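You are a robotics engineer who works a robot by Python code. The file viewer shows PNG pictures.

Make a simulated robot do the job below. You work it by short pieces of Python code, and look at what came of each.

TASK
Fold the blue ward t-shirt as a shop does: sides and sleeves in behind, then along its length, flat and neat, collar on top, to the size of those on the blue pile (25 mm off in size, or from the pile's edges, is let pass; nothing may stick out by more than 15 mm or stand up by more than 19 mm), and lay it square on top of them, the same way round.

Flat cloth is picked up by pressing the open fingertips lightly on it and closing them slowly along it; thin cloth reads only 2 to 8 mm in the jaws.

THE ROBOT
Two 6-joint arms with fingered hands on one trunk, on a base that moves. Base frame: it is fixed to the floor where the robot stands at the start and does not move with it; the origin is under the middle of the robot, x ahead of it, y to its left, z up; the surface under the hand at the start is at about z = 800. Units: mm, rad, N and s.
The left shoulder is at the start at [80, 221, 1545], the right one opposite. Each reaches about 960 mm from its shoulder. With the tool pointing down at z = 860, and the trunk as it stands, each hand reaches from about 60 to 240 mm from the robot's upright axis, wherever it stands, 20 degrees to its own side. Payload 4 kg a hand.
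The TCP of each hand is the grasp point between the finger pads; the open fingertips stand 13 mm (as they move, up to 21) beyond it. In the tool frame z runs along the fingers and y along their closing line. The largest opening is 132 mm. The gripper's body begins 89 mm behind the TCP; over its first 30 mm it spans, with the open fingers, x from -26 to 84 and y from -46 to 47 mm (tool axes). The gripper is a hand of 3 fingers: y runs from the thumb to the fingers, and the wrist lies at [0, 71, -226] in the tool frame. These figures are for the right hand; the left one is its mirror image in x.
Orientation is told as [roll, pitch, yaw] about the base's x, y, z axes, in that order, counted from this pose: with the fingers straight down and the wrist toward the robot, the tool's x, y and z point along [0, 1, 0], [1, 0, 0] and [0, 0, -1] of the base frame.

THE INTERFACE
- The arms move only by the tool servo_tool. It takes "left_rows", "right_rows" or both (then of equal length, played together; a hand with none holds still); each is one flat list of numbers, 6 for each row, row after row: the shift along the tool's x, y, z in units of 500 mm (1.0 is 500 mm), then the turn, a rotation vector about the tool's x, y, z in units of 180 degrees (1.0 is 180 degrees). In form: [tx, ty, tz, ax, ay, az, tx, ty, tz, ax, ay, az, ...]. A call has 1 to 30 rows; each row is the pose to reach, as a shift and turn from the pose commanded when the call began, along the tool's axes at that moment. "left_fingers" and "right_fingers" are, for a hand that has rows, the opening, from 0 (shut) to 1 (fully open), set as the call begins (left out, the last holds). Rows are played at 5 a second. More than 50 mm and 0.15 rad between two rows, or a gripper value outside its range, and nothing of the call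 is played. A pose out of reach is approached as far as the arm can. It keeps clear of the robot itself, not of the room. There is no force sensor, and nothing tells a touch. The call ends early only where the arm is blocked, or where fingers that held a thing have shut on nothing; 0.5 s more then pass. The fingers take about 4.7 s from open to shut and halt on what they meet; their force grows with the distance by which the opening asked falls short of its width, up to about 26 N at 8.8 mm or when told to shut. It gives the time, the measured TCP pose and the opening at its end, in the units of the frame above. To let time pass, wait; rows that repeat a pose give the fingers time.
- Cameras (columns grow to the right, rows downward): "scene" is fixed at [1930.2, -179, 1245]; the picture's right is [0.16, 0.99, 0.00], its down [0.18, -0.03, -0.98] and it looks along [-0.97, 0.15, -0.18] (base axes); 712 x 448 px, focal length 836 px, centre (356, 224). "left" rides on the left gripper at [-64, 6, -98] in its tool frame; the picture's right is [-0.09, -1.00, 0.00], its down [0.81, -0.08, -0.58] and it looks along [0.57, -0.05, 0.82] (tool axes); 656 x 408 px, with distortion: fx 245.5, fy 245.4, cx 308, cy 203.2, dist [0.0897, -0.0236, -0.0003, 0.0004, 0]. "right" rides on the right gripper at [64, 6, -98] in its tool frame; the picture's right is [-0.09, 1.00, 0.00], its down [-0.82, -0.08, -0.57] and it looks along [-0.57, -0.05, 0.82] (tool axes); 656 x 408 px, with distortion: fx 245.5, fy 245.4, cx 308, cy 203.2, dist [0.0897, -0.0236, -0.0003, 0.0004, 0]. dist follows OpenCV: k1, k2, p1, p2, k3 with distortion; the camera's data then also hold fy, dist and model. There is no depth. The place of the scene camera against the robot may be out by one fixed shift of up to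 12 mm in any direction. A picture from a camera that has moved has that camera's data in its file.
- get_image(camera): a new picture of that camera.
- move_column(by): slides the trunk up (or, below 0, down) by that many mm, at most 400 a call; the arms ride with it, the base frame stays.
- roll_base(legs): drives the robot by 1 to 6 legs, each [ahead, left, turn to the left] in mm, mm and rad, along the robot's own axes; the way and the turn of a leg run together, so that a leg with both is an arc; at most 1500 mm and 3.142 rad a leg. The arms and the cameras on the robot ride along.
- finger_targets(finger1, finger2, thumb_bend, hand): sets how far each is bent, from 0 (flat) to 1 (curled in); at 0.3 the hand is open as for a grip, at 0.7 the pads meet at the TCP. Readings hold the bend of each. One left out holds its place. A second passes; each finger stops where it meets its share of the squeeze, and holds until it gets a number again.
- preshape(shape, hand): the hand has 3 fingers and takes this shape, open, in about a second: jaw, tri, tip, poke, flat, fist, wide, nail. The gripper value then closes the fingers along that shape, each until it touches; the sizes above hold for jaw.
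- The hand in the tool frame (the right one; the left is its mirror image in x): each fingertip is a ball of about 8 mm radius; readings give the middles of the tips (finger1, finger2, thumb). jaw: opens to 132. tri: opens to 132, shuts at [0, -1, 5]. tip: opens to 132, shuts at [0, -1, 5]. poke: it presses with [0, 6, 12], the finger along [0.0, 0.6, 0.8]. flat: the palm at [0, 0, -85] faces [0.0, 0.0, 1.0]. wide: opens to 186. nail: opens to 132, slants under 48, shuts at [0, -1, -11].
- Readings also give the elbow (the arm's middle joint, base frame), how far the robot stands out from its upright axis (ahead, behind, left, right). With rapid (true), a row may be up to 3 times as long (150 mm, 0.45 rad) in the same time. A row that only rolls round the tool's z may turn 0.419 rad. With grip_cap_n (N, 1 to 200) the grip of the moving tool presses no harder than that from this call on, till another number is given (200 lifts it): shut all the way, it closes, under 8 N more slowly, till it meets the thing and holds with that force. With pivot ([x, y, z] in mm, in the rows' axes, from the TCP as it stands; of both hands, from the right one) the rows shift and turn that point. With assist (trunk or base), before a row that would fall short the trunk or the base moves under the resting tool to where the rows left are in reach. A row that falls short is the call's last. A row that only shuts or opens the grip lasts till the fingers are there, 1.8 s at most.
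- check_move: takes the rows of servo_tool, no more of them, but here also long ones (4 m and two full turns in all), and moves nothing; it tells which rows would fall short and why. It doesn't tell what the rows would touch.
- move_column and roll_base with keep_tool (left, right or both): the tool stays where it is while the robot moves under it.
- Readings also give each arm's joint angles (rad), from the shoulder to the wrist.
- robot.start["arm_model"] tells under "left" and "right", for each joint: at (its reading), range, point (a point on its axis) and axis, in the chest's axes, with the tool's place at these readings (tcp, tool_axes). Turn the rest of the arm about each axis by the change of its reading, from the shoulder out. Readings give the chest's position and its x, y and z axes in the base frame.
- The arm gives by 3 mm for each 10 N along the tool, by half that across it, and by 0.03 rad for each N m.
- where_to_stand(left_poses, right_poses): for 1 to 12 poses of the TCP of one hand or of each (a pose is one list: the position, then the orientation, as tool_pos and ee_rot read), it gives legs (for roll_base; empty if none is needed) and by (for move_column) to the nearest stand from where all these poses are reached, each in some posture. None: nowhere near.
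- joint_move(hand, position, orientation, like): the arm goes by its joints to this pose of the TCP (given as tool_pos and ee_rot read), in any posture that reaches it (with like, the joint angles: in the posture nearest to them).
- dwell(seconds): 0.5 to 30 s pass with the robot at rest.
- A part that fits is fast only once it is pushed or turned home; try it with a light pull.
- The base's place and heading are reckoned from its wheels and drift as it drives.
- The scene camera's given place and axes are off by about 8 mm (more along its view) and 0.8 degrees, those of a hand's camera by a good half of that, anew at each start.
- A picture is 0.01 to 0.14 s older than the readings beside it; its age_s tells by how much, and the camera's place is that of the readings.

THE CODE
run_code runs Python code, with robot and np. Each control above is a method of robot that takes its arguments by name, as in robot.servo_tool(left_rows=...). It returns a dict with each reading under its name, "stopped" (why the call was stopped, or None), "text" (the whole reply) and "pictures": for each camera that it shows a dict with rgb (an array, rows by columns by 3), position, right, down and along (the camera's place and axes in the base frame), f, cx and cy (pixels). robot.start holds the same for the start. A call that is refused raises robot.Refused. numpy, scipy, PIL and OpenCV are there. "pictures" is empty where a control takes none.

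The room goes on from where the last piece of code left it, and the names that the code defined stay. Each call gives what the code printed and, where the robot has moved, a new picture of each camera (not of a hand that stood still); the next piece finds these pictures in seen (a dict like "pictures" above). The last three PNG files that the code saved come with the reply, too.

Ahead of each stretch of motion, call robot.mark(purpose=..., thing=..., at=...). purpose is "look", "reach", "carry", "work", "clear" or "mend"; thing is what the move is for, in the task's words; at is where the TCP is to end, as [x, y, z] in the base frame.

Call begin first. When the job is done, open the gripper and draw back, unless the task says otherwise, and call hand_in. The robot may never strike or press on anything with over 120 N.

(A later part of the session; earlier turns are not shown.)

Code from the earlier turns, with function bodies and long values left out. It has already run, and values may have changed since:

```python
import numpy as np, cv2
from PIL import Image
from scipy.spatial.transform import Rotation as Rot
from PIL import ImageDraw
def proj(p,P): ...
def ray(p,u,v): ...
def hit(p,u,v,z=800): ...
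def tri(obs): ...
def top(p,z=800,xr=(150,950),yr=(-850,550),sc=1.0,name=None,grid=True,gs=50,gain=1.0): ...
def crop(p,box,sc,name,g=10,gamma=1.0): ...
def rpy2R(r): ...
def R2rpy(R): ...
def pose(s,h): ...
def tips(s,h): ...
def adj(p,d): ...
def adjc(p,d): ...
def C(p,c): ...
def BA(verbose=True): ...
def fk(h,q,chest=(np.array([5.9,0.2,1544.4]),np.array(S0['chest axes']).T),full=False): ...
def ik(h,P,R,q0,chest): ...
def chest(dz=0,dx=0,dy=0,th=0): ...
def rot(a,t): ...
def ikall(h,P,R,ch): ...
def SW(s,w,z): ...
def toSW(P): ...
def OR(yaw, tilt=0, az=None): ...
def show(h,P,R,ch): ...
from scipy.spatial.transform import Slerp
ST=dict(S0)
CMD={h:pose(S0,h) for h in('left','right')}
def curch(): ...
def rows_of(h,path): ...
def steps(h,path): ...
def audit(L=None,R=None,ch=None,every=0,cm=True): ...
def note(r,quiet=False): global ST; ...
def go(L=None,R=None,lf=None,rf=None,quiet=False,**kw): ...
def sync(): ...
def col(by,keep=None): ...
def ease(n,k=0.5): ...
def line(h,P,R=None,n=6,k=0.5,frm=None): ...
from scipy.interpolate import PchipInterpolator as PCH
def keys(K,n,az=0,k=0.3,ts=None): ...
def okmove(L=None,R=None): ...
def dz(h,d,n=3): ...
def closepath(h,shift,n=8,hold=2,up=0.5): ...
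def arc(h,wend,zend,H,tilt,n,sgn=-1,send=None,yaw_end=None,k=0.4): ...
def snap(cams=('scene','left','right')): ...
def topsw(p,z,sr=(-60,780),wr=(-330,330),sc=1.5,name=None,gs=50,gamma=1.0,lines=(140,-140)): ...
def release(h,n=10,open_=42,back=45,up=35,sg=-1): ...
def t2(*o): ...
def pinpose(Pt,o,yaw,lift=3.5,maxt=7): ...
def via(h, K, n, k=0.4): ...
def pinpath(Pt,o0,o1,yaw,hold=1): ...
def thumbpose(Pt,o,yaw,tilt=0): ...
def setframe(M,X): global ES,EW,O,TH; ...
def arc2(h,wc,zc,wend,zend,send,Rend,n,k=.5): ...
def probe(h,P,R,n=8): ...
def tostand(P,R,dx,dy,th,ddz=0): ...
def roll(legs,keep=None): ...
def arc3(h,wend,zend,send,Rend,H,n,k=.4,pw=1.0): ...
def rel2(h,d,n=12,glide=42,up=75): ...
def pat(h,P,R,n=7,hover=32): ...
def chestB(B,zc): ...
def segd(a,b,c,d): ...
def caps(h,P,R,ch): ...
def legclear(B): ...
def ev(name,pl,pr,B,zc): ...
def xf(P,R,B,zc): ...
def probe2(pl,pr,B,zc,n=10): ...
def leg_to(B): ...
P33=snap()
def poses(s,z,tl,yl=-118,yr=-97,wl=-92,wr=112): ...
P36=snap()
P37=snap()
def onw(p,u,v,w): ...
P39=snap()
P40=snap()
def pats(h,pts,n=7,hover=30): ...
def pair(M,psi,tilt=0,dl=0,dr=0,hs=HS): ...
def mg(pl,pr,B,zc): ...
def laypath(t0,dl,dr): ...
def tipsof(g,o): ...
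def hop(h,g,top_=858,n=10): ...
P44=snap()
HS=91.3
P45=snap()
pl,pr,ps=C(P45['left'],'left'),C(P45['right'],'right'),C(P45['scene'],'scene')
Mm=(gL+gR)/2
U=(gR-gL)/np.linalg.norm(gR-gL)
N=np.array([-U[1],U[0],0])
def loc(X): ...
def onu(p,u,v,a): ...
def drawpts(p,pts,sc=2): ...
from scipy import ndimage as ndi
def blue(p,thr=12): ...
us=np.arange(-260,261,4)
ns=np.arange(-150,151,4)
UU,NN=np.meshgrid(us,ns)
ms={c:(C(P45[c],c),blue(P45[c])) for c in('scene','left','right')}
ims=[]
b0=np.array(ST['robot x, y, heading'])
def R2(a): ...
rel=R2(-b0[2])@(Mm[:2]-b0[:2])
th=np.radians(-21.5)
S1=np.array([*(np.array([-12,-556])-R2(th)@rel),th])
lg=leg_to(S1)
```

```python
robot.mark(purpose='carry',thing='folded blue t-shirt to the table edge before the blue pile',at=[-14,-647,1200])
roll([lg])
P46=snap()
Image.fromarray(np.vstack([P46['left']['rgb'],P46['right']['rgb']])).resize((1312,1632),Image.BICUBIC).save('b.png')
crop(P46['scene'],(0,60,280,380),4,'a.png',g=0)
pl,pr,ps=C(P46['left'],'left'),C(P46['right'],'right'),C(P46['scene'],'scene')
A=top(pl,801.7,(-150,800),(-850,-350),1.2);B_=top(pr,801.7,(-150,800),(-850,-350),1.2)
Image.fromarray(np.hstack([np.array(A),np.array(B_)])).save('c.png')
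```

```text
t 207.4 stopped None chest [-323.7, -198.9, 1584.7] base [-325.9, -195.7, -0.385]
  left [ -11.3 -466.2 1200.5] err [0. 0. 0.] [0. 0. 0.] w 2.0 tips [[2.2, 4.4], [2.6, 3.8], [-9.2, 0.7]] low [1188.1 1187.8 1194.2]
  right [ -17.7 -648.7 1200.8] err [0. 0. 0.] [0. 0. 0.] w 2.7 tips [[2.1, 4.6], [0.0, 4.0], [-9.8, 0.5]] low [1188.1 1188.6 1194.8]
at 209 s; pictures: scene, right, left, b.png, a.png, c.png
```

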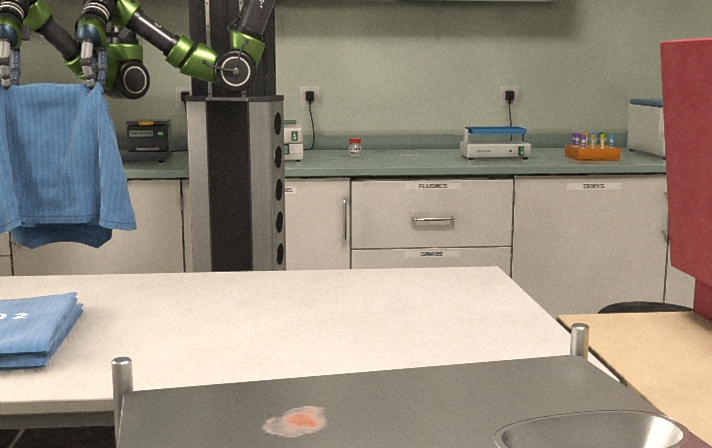

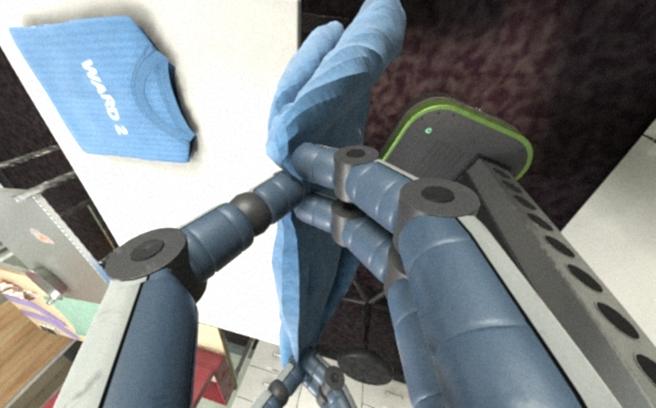

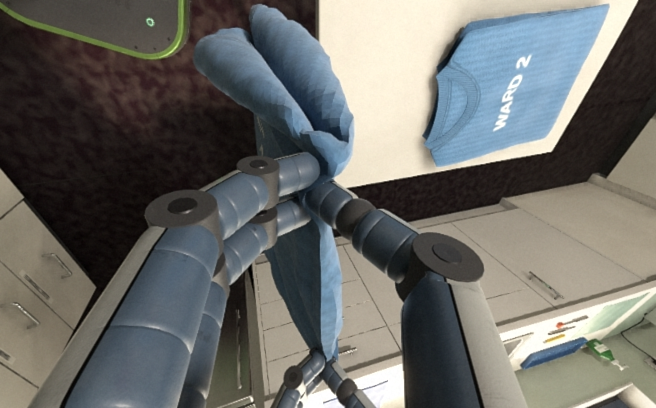

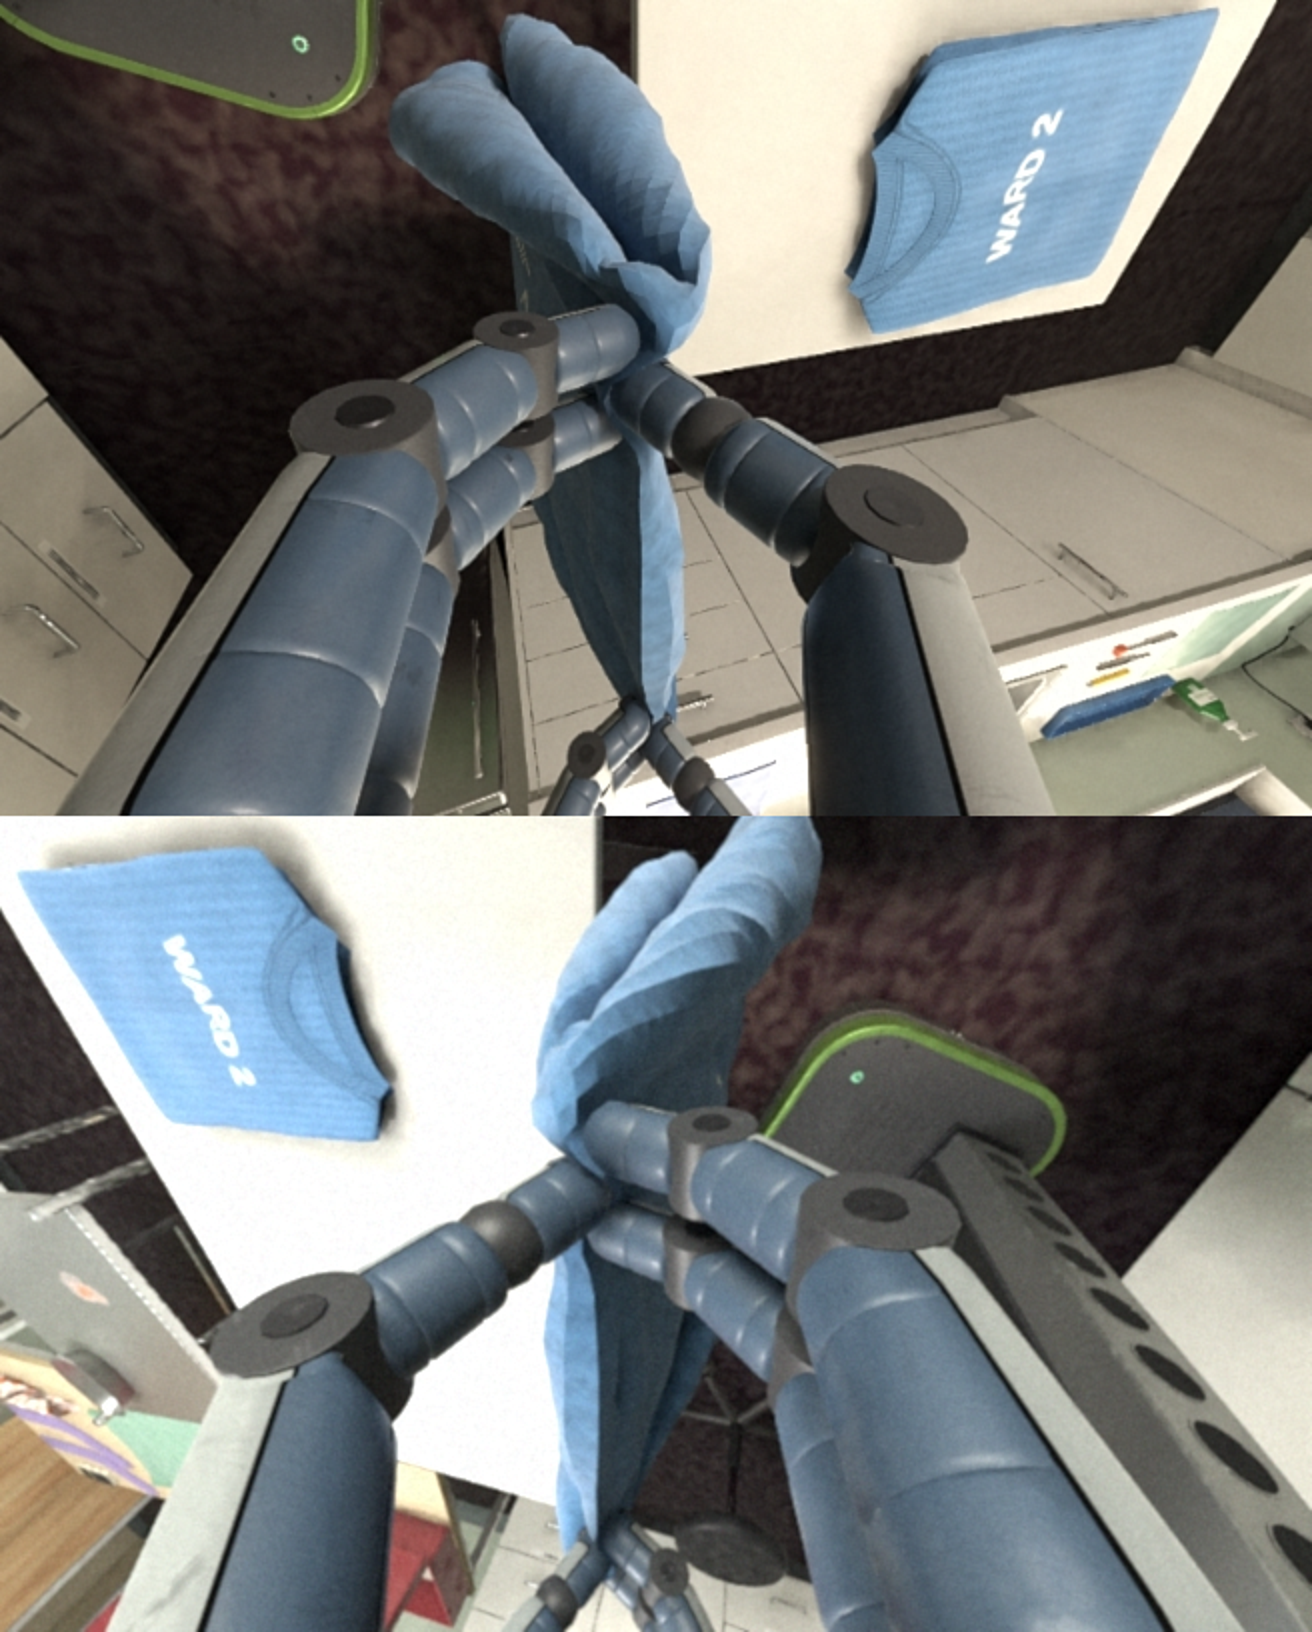

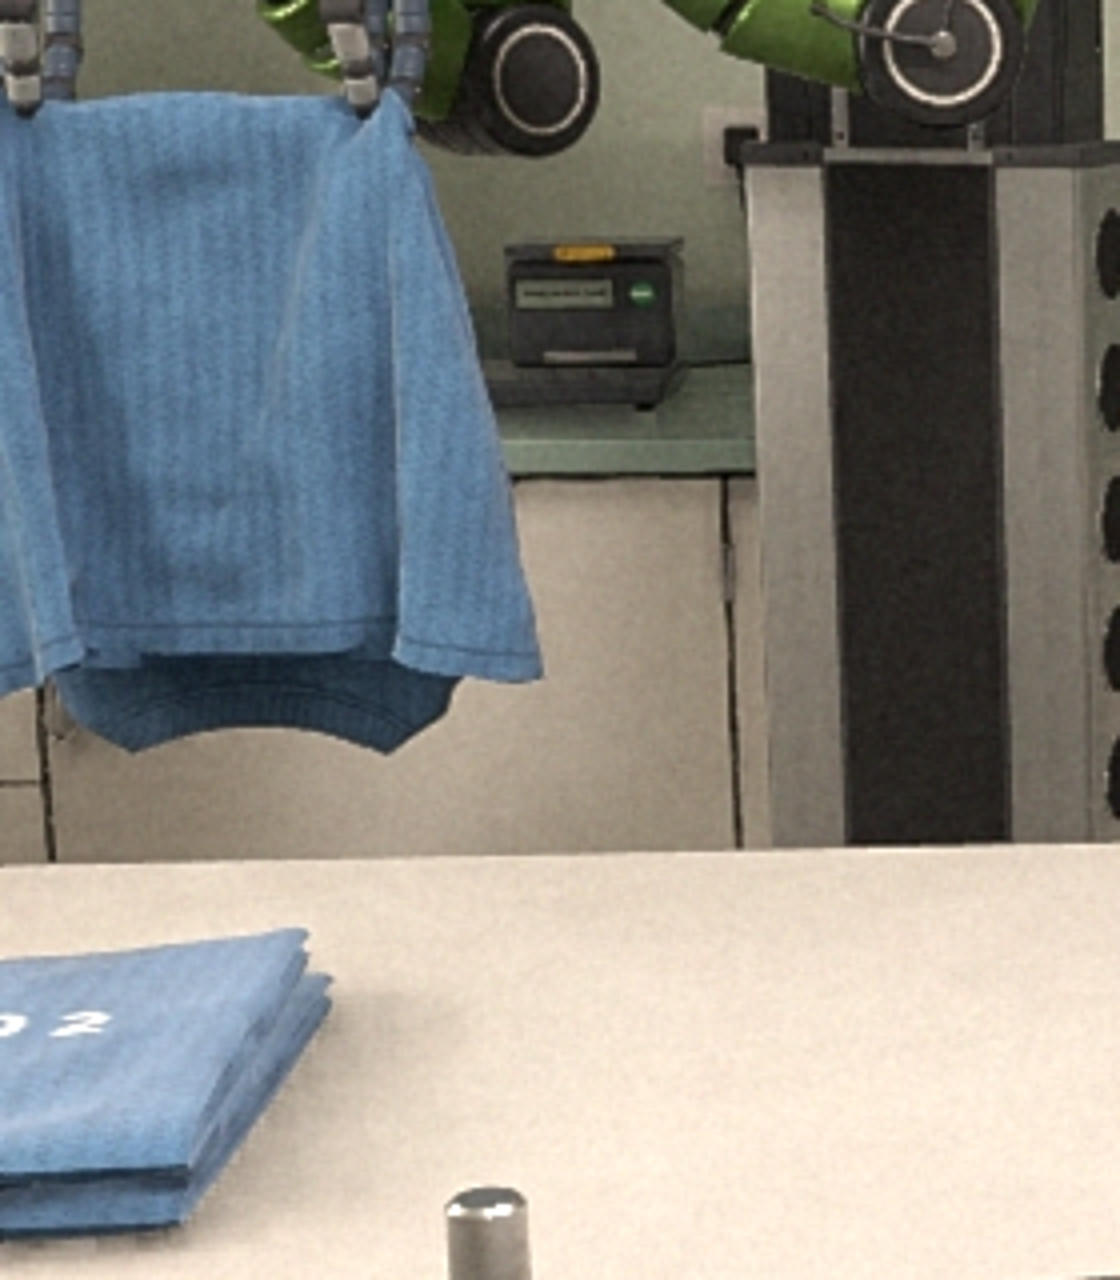

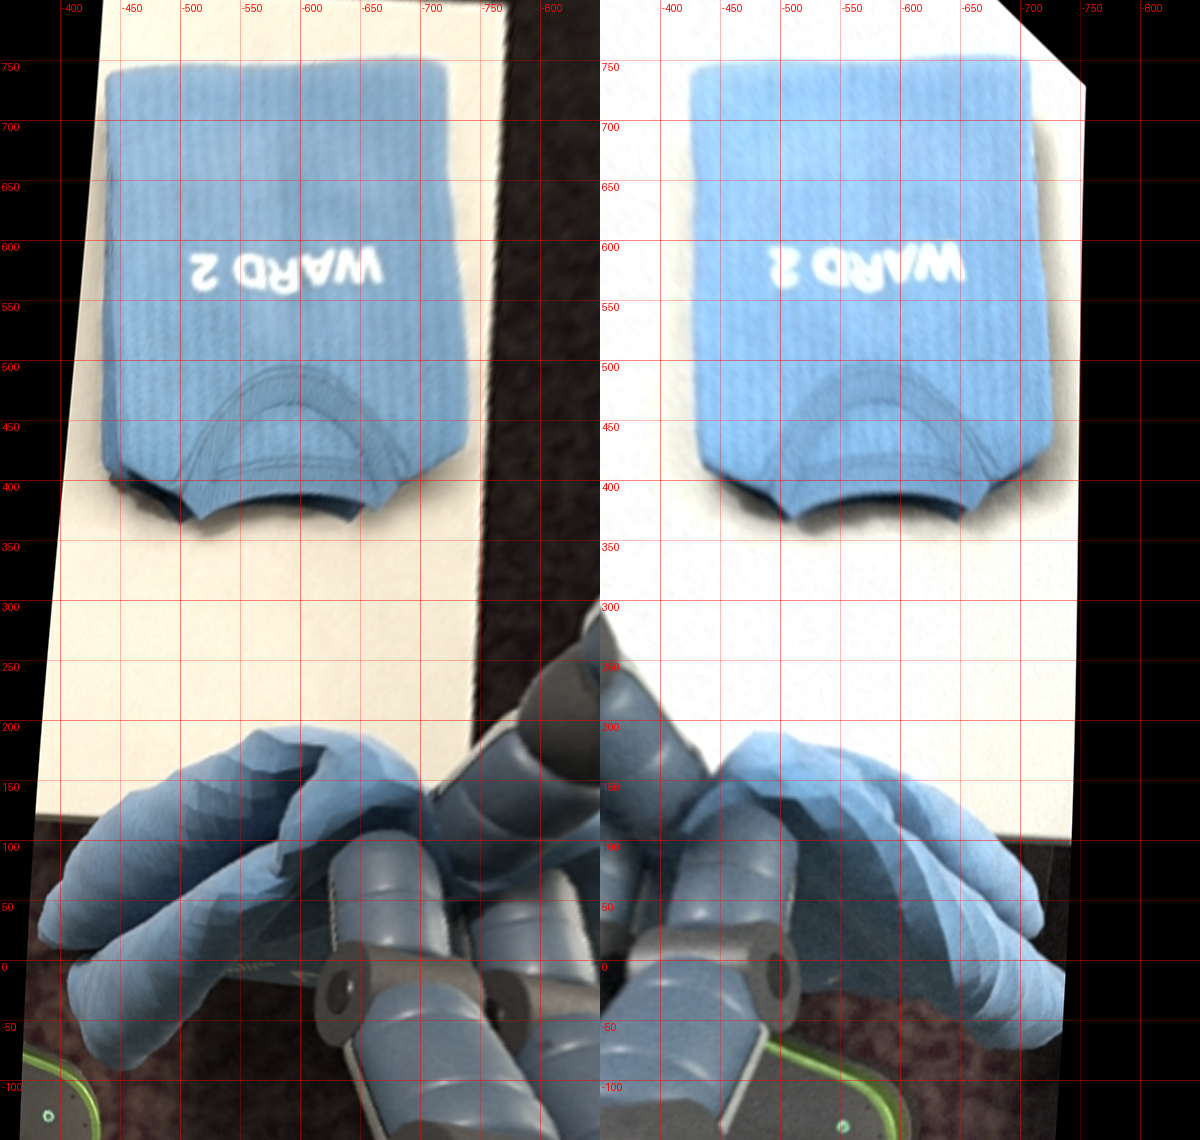

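```python
a=crop(P46['left'],(410,0,620,180),4,'a.png',g=10);b=crop(P46['right'],(0,0,210,180),4,'a.png',g=10,gamma=1.3)
Image.fromarray(np.hstack([np.array(a),np.array(b)])).save('a.png')
A=top(pl,836,(320,740),(-760,-410),2.2,gs=20);B_=top(pr,836,(320,740),(-760,-410),2.2,gs=20)
Image.fromarray(np.hstack([np.array(A),np.array(B_)])).save('c.png')
crop(P46['scene'],(0,280,110,380),9,'b.png',g=10)
for h in('left','right'): print(h,[proj(ps,t).round(1) for t in tips(ST,h)])
```

```text
left [array([97.5, 88.4]), array([87. , 88.5]), array([90.6, 85.7])]
right [array([ 0.9, 88.7]), array([12. , 88.4]), array([ 5.4, 85.7])]
at 209 s; pictures: a.png, c.png, b.png
```

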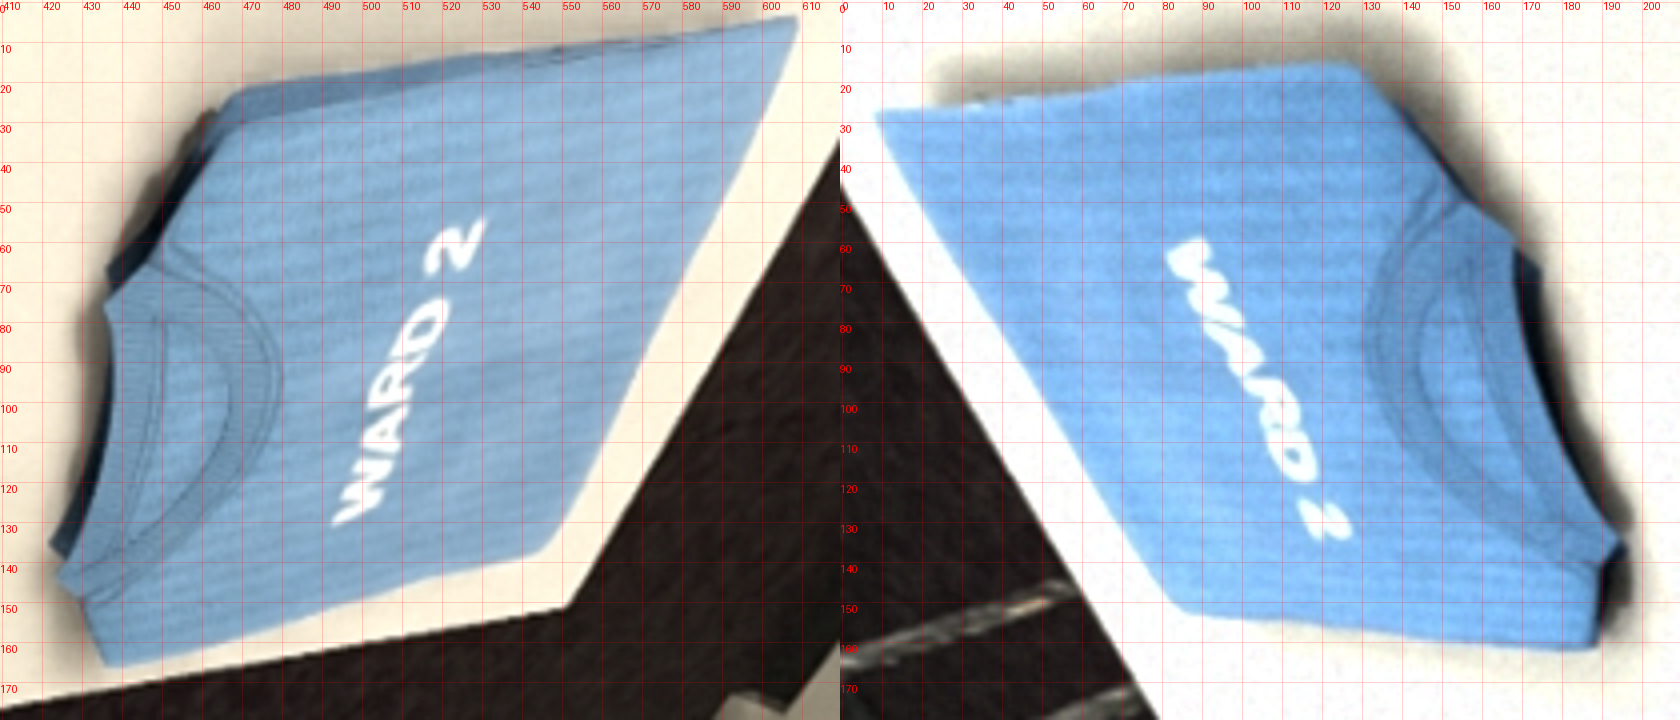

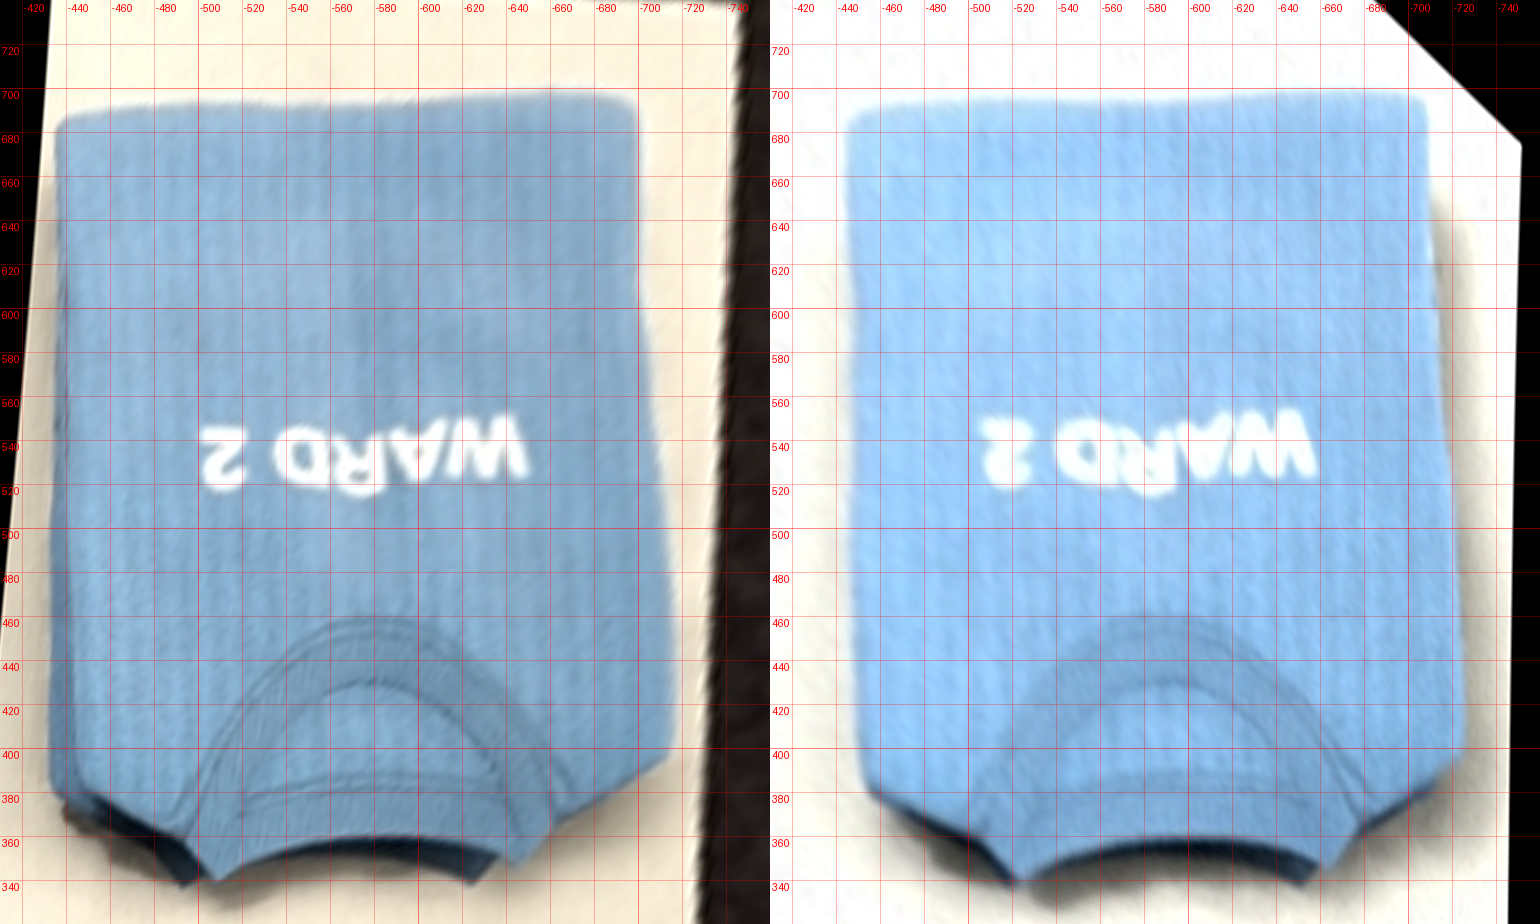

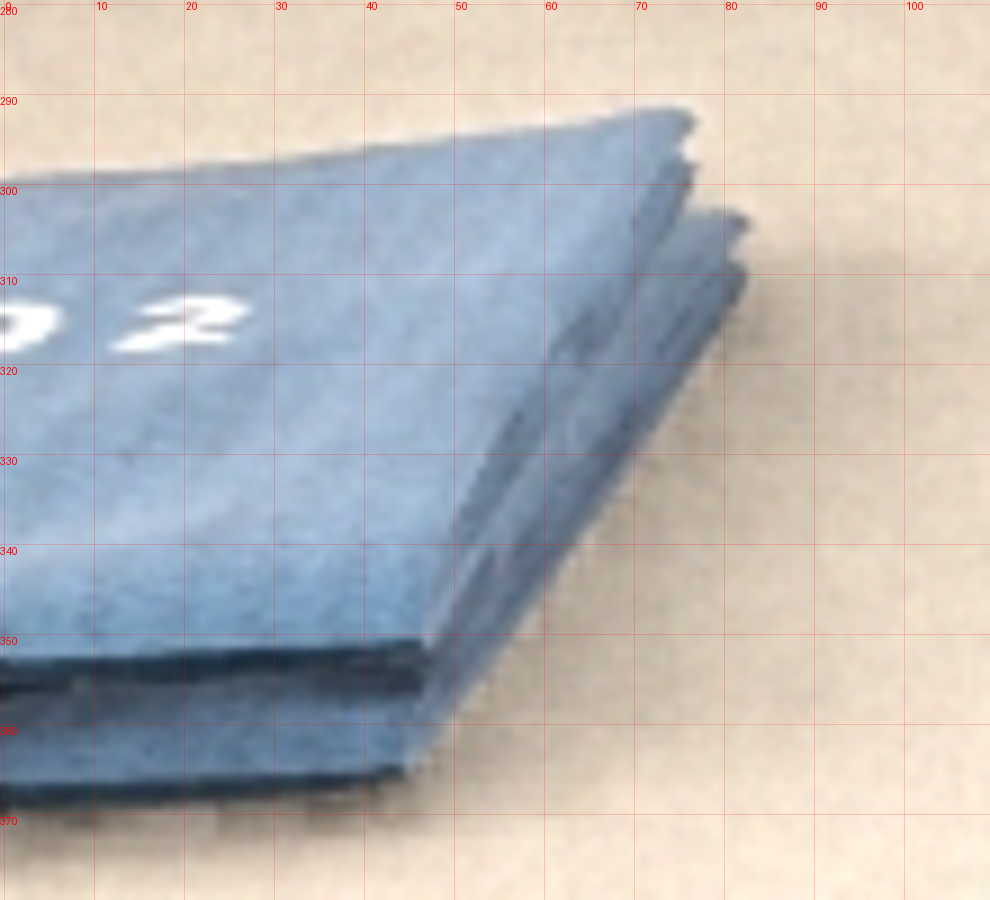

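```python
robot.mark(purpose='carry',thing='draw the folded blue t-shirt over the table edge toward the blue pile',at=[240,-668,848])
col(-190)
def ppath(K,n,k=.6,dl=-7,dr=6,hs=None):
    hs=hs or HS;PP=[pair(M,p,t,dl,dr,hs=hs) for M,p,t in K]
    # same timing for both hands
    P=np.array([(CMD['left'][0]+CMD['right'][0])/2]+[M for M,_,_ in K],float)
    d=np.linalg.norm(np.diff(P,axis=0),axis=1)+1e-3;u=np.concatenate([[0],np.cumsum(d)])/d.sum();u[-1]=1;out=[]
    for i,h in enumerate(('left','right')):
        Q=[CMD[h]]+[pp[i] for pp in PP];f=PCH(u,np.array([q[0] for q in Q]));sl=Slerp(u,Rot.from_matrix([q[1] for q in Q]))
        out.append([(f(t),sl(min(t,1)).as_matrix()) for t in ease(n,k)])
    return out
L,R=ppath([((-2,-557,925),-183,-7),((35,-558,858),-183.5,2),((105,-562,838),-183.5,8),((240,-576,846),-182.5,10)],22,k=.6)
audit(L,R,cm=False)
if okmove(L,R): go(L,R)
P47=snap()
Image.fromarray(np.vstack([P47['left']['rgb'],P47['right']['rgb']])).resize((1312,1632),Image.BICUBIC).save('b.png')
crop(P47['scene'],(0,180,200,380),6,'a.png',g=0)
```

```text
t 213.1 stopped None chest [-324.2, -199.0, 1394.3] base [-325.8, -195.6, -0.385]
  left [ -12.  -466.5 1011.8] err [0. 0. 0.] [0. 0. 0.] w 2.0 tips [[2.2, 4.4], [2.6, 3.8], [-9.2, 0.7]] low [ 999.4  999.1 1005.5]
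  right [ -18.7 -648.9 1011.6] err [0. 0. 0.] [0. 0. 0.] w 2.7 tips [[2.1, 4.6], [0.0, 4.0], [-9.8, 0.5]] low [ 998.9  999.4 1005.6]
left 22 step 23.4 0.045 min margin 0.24 at 0 max dq 0.07
right 22 step 23.4 0.045 min margin 0.21 at 0 max dq 0.10
t 219.4 stopped None chest [-321.9, -199.2, 1394.7] base [-325.8, -195.6, -0.385]
  left [ 244.2 -485.3  845.1] err [ 0.2 -0.5 -0.9] [ 0.003  0.    -0.   ] w 2.0 tips [[2.2, 4.4], [2.6, 3.8], [-9.2, 0.7]] low [832.9 834.  834.8]
  right [ 236.  -667.7  844.9] err [-0.  -0.5 -1.1] [ 0.003 -0.004 -0.004] w 2.7 tips [[2.1, 4.6], [0.0, 4.0], [-9.8, 0.5]] low [832.5 833.2 834.8]
at 220 s; pictures: scene, right, left, b.png, a.png
```

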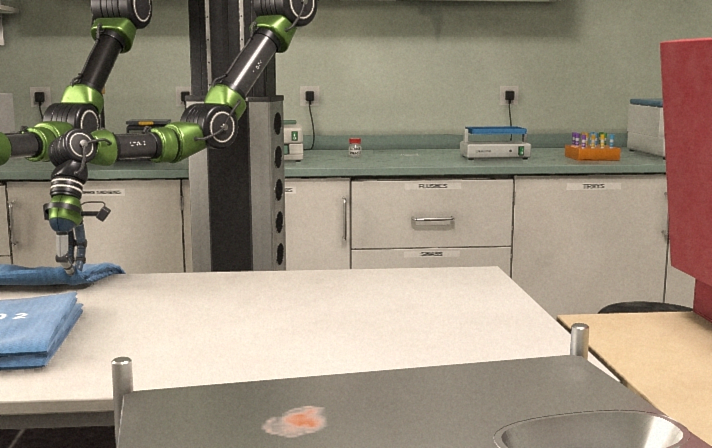

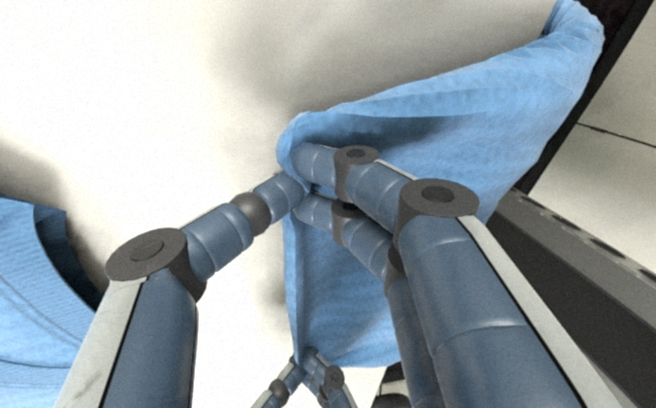

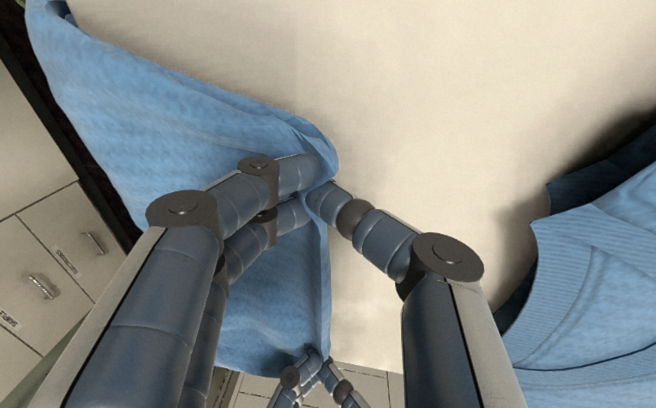

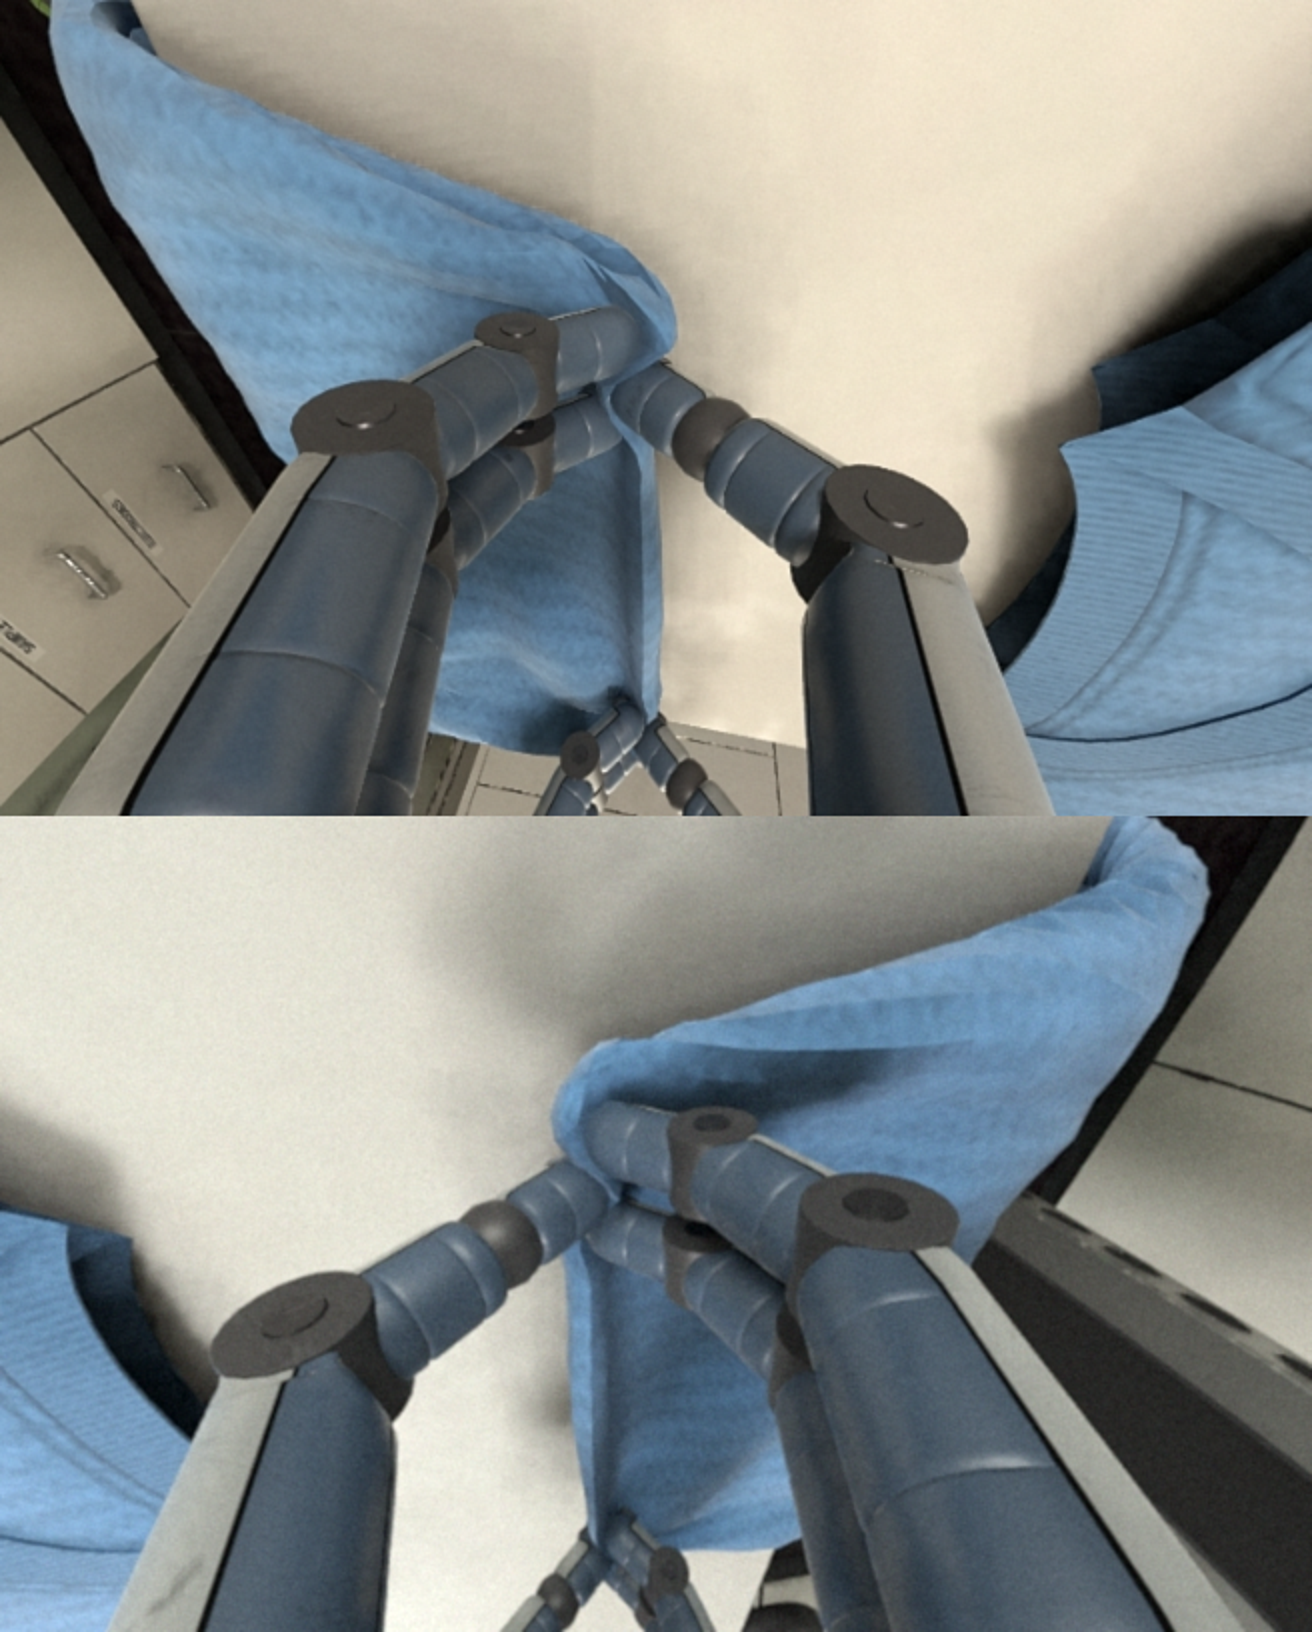

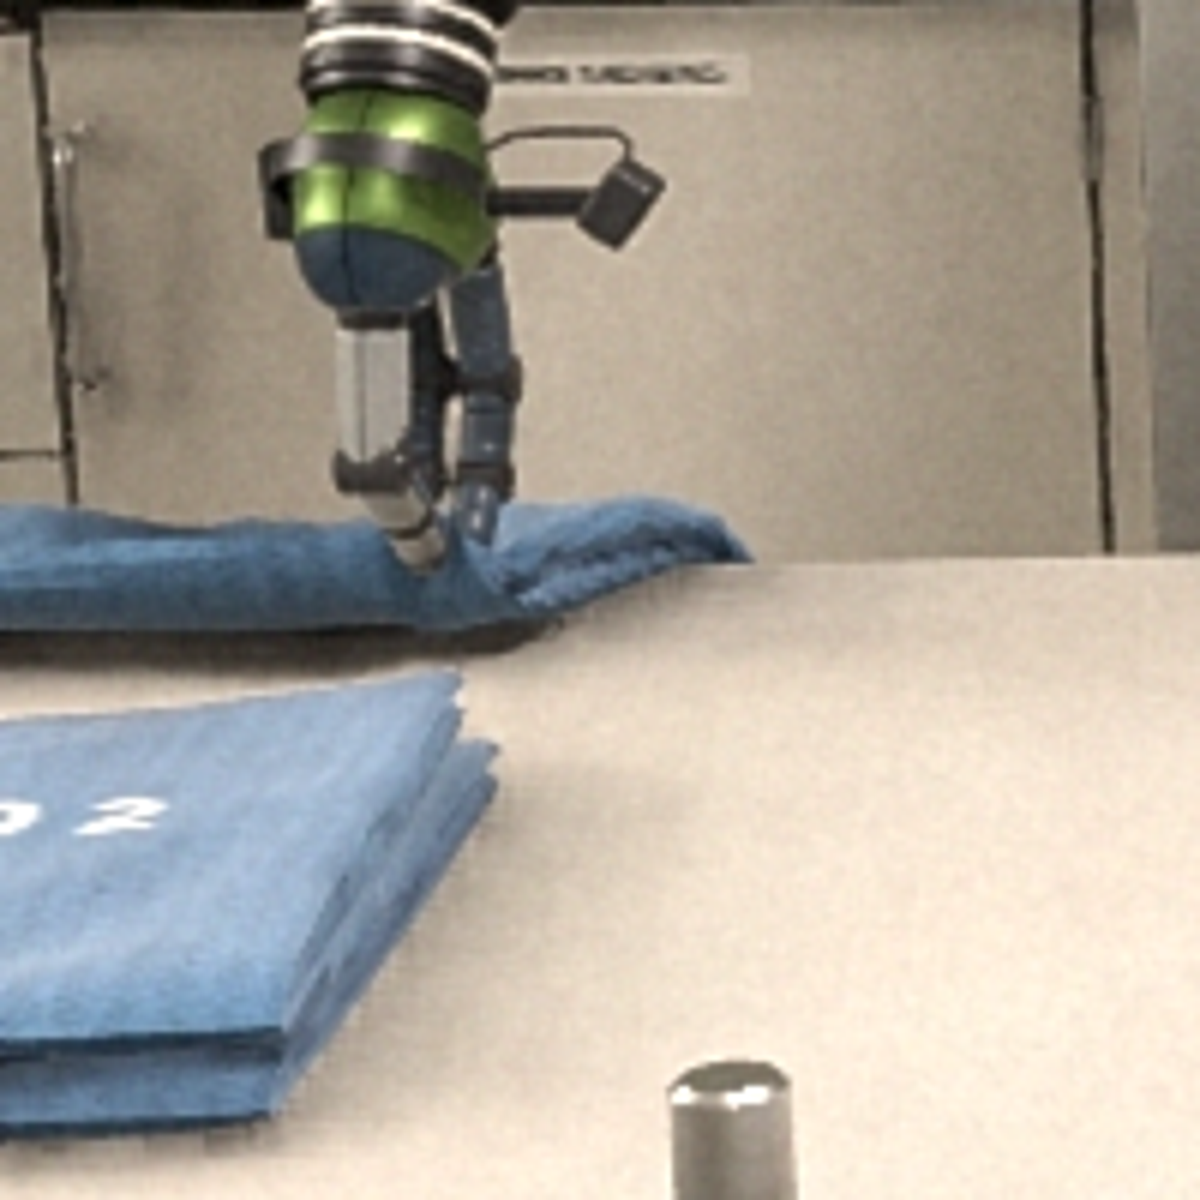

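```python
pl,pr,ps=C(P47['left'],'left'),C(P47['right'],'right'),C(P47['scene'],'scene')
A=top(pl,815,(60,440),(-780,-380),2.0,gs=20);B_=top(pr,815,(60,440),(-780,-380),2.0,gs=20)
Image.fromarray(np.hstack([np.array(A),np.array(B_)])).save('c.png')
print(pl['position'],pr['position'])
for z in(810,825):
    print(z,'L',[hit(pl,*uv,z)[:2].round().tolist() for uv in[(330,145),(300,115),(250,97),(150,57),(85,35)]])
    print(z,'R',[hit(pr,*uv,z)[:2].round().tolist() for uv in[(283,135),(300,112),(350,100),(450,70),(545,35)]])
```

```text
[ 267.814 -422.44   940.572] [ 248.478 -730.756  941.04 ]
810 L [[253.0, -474.0], [238.0, -458.0], [212.0, -449.0], [165.0, -430.0], [135.0, -420.0]]
810 R [[241.0, -683.0], [231.0, -694.0], [205.0, -697.0], [153.0, -707.0], [109.0, -718.0]]
825 L [[255.0, -468.0], [241.0, -454.0], [219.0, -446.0], [176.0, -429.0], [150.0, -420.0]]
825 R [[242.0, -688.0], [233.0, -698.0], [210.0, -701.0], [164.0, -709.0], [125.0, -719.0]]
at 220 s; pictures: c.png
```

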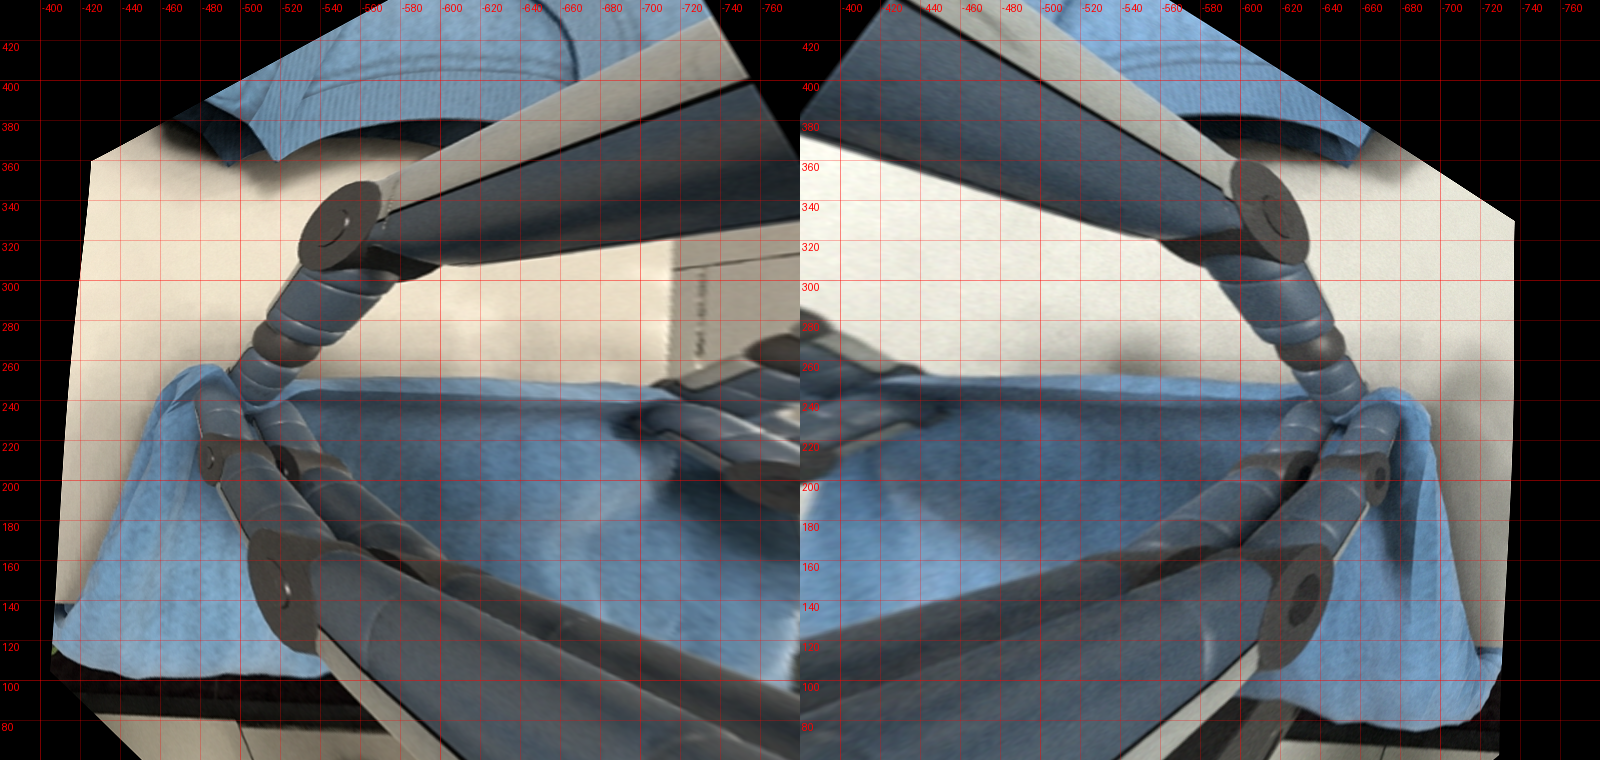

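```python
robot.mark(purpose='carry',thing='draw the folded blue t-shirt over the table edge toward the blue pile',at=[505,-676,900])
L,R=ppath([((272,-580,870),-181.5,10),((290,-583,900),-180.5,10)],6,k=.4)
audit(L,R,cm=False)
if okmove(L,R):
    go(L,R)
    b=np.array(ST['robot x, y, heading'])
    roll([leg_to(b+[215,-2,0])])
P48=snap()
Image.fromarray(np.vstack([P48['left']['rgb'],P48['right']['rgb']])).resize((1312,1632),Image.BICUBIC).save('b.png')
crop(P48['scene'],(0,180,200,380),6,'a.png',g=0)
pl,pr,ps=C(P48['left'],'left'),C(P48['right'],'right'),C(P48['scene'],'scene')
A=top(pl,820,(100,740),(-780,-380),1.6,gs=20);B_=top(pr,820,(100,740),(-780,-380),1.6,gs=20)
Image.fromarray(np.hstack([np.array(A),np.array(B_)])).save('c.png')
```

```text
left 6 step 14.0 0.007 min margin 0.60 at 5 max dq 0.03
right 6 step 14.9 0.007 min margin 0.39 at 0 max dq 0.05
t 221.7 stopped None chest [-321.4, -199.4, 1394.7] base [-325.8, -195.6, -0.385]
  left [ 291.2 -492.3  899. ] err [ 0.4 -0.6 -1. ] [ 0.002 -0.003 -0.   ] w 2.0 tips [[2.2, 4.4], [2.6, 3.8], [-9.2, 0.7]] low [886.8 887.9 888.7]
  right [ 289.7 -674.8  898.9] err [ 0.5 -0.5 -1.1] [ 0.001 -0.004 -0.   ] w 2.7 tips [[2.1, 4.6], [0.0, 4.0], [-9.8, 0.5]] low [886.5 887.2 888.8]
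t 224.4 stopped None chest [-108.1, -199.7, 1394.6] base [-113.6, -195.1, -0.389]
  left [ 504.3 -492.4  898.3] err [0. 0. 0.] [0. 0. 0.] w 2.0 tips [[2.2, 4.4], [2.6, 3.8], [-9.2, 0.7]] low [886.1 887.2 888. ]
  right [ 502.5 -675.2  898.6] err [0. 0. 0.] [0. 0. 0.] w 2.7 tips [[2.1, 4.6], [0.0, 4.0], [-9.8, 0.5]] low [886.2 886.9 888.4]
at 225 s; pictures: scene, right, left, b.png, a.png, c.png
```

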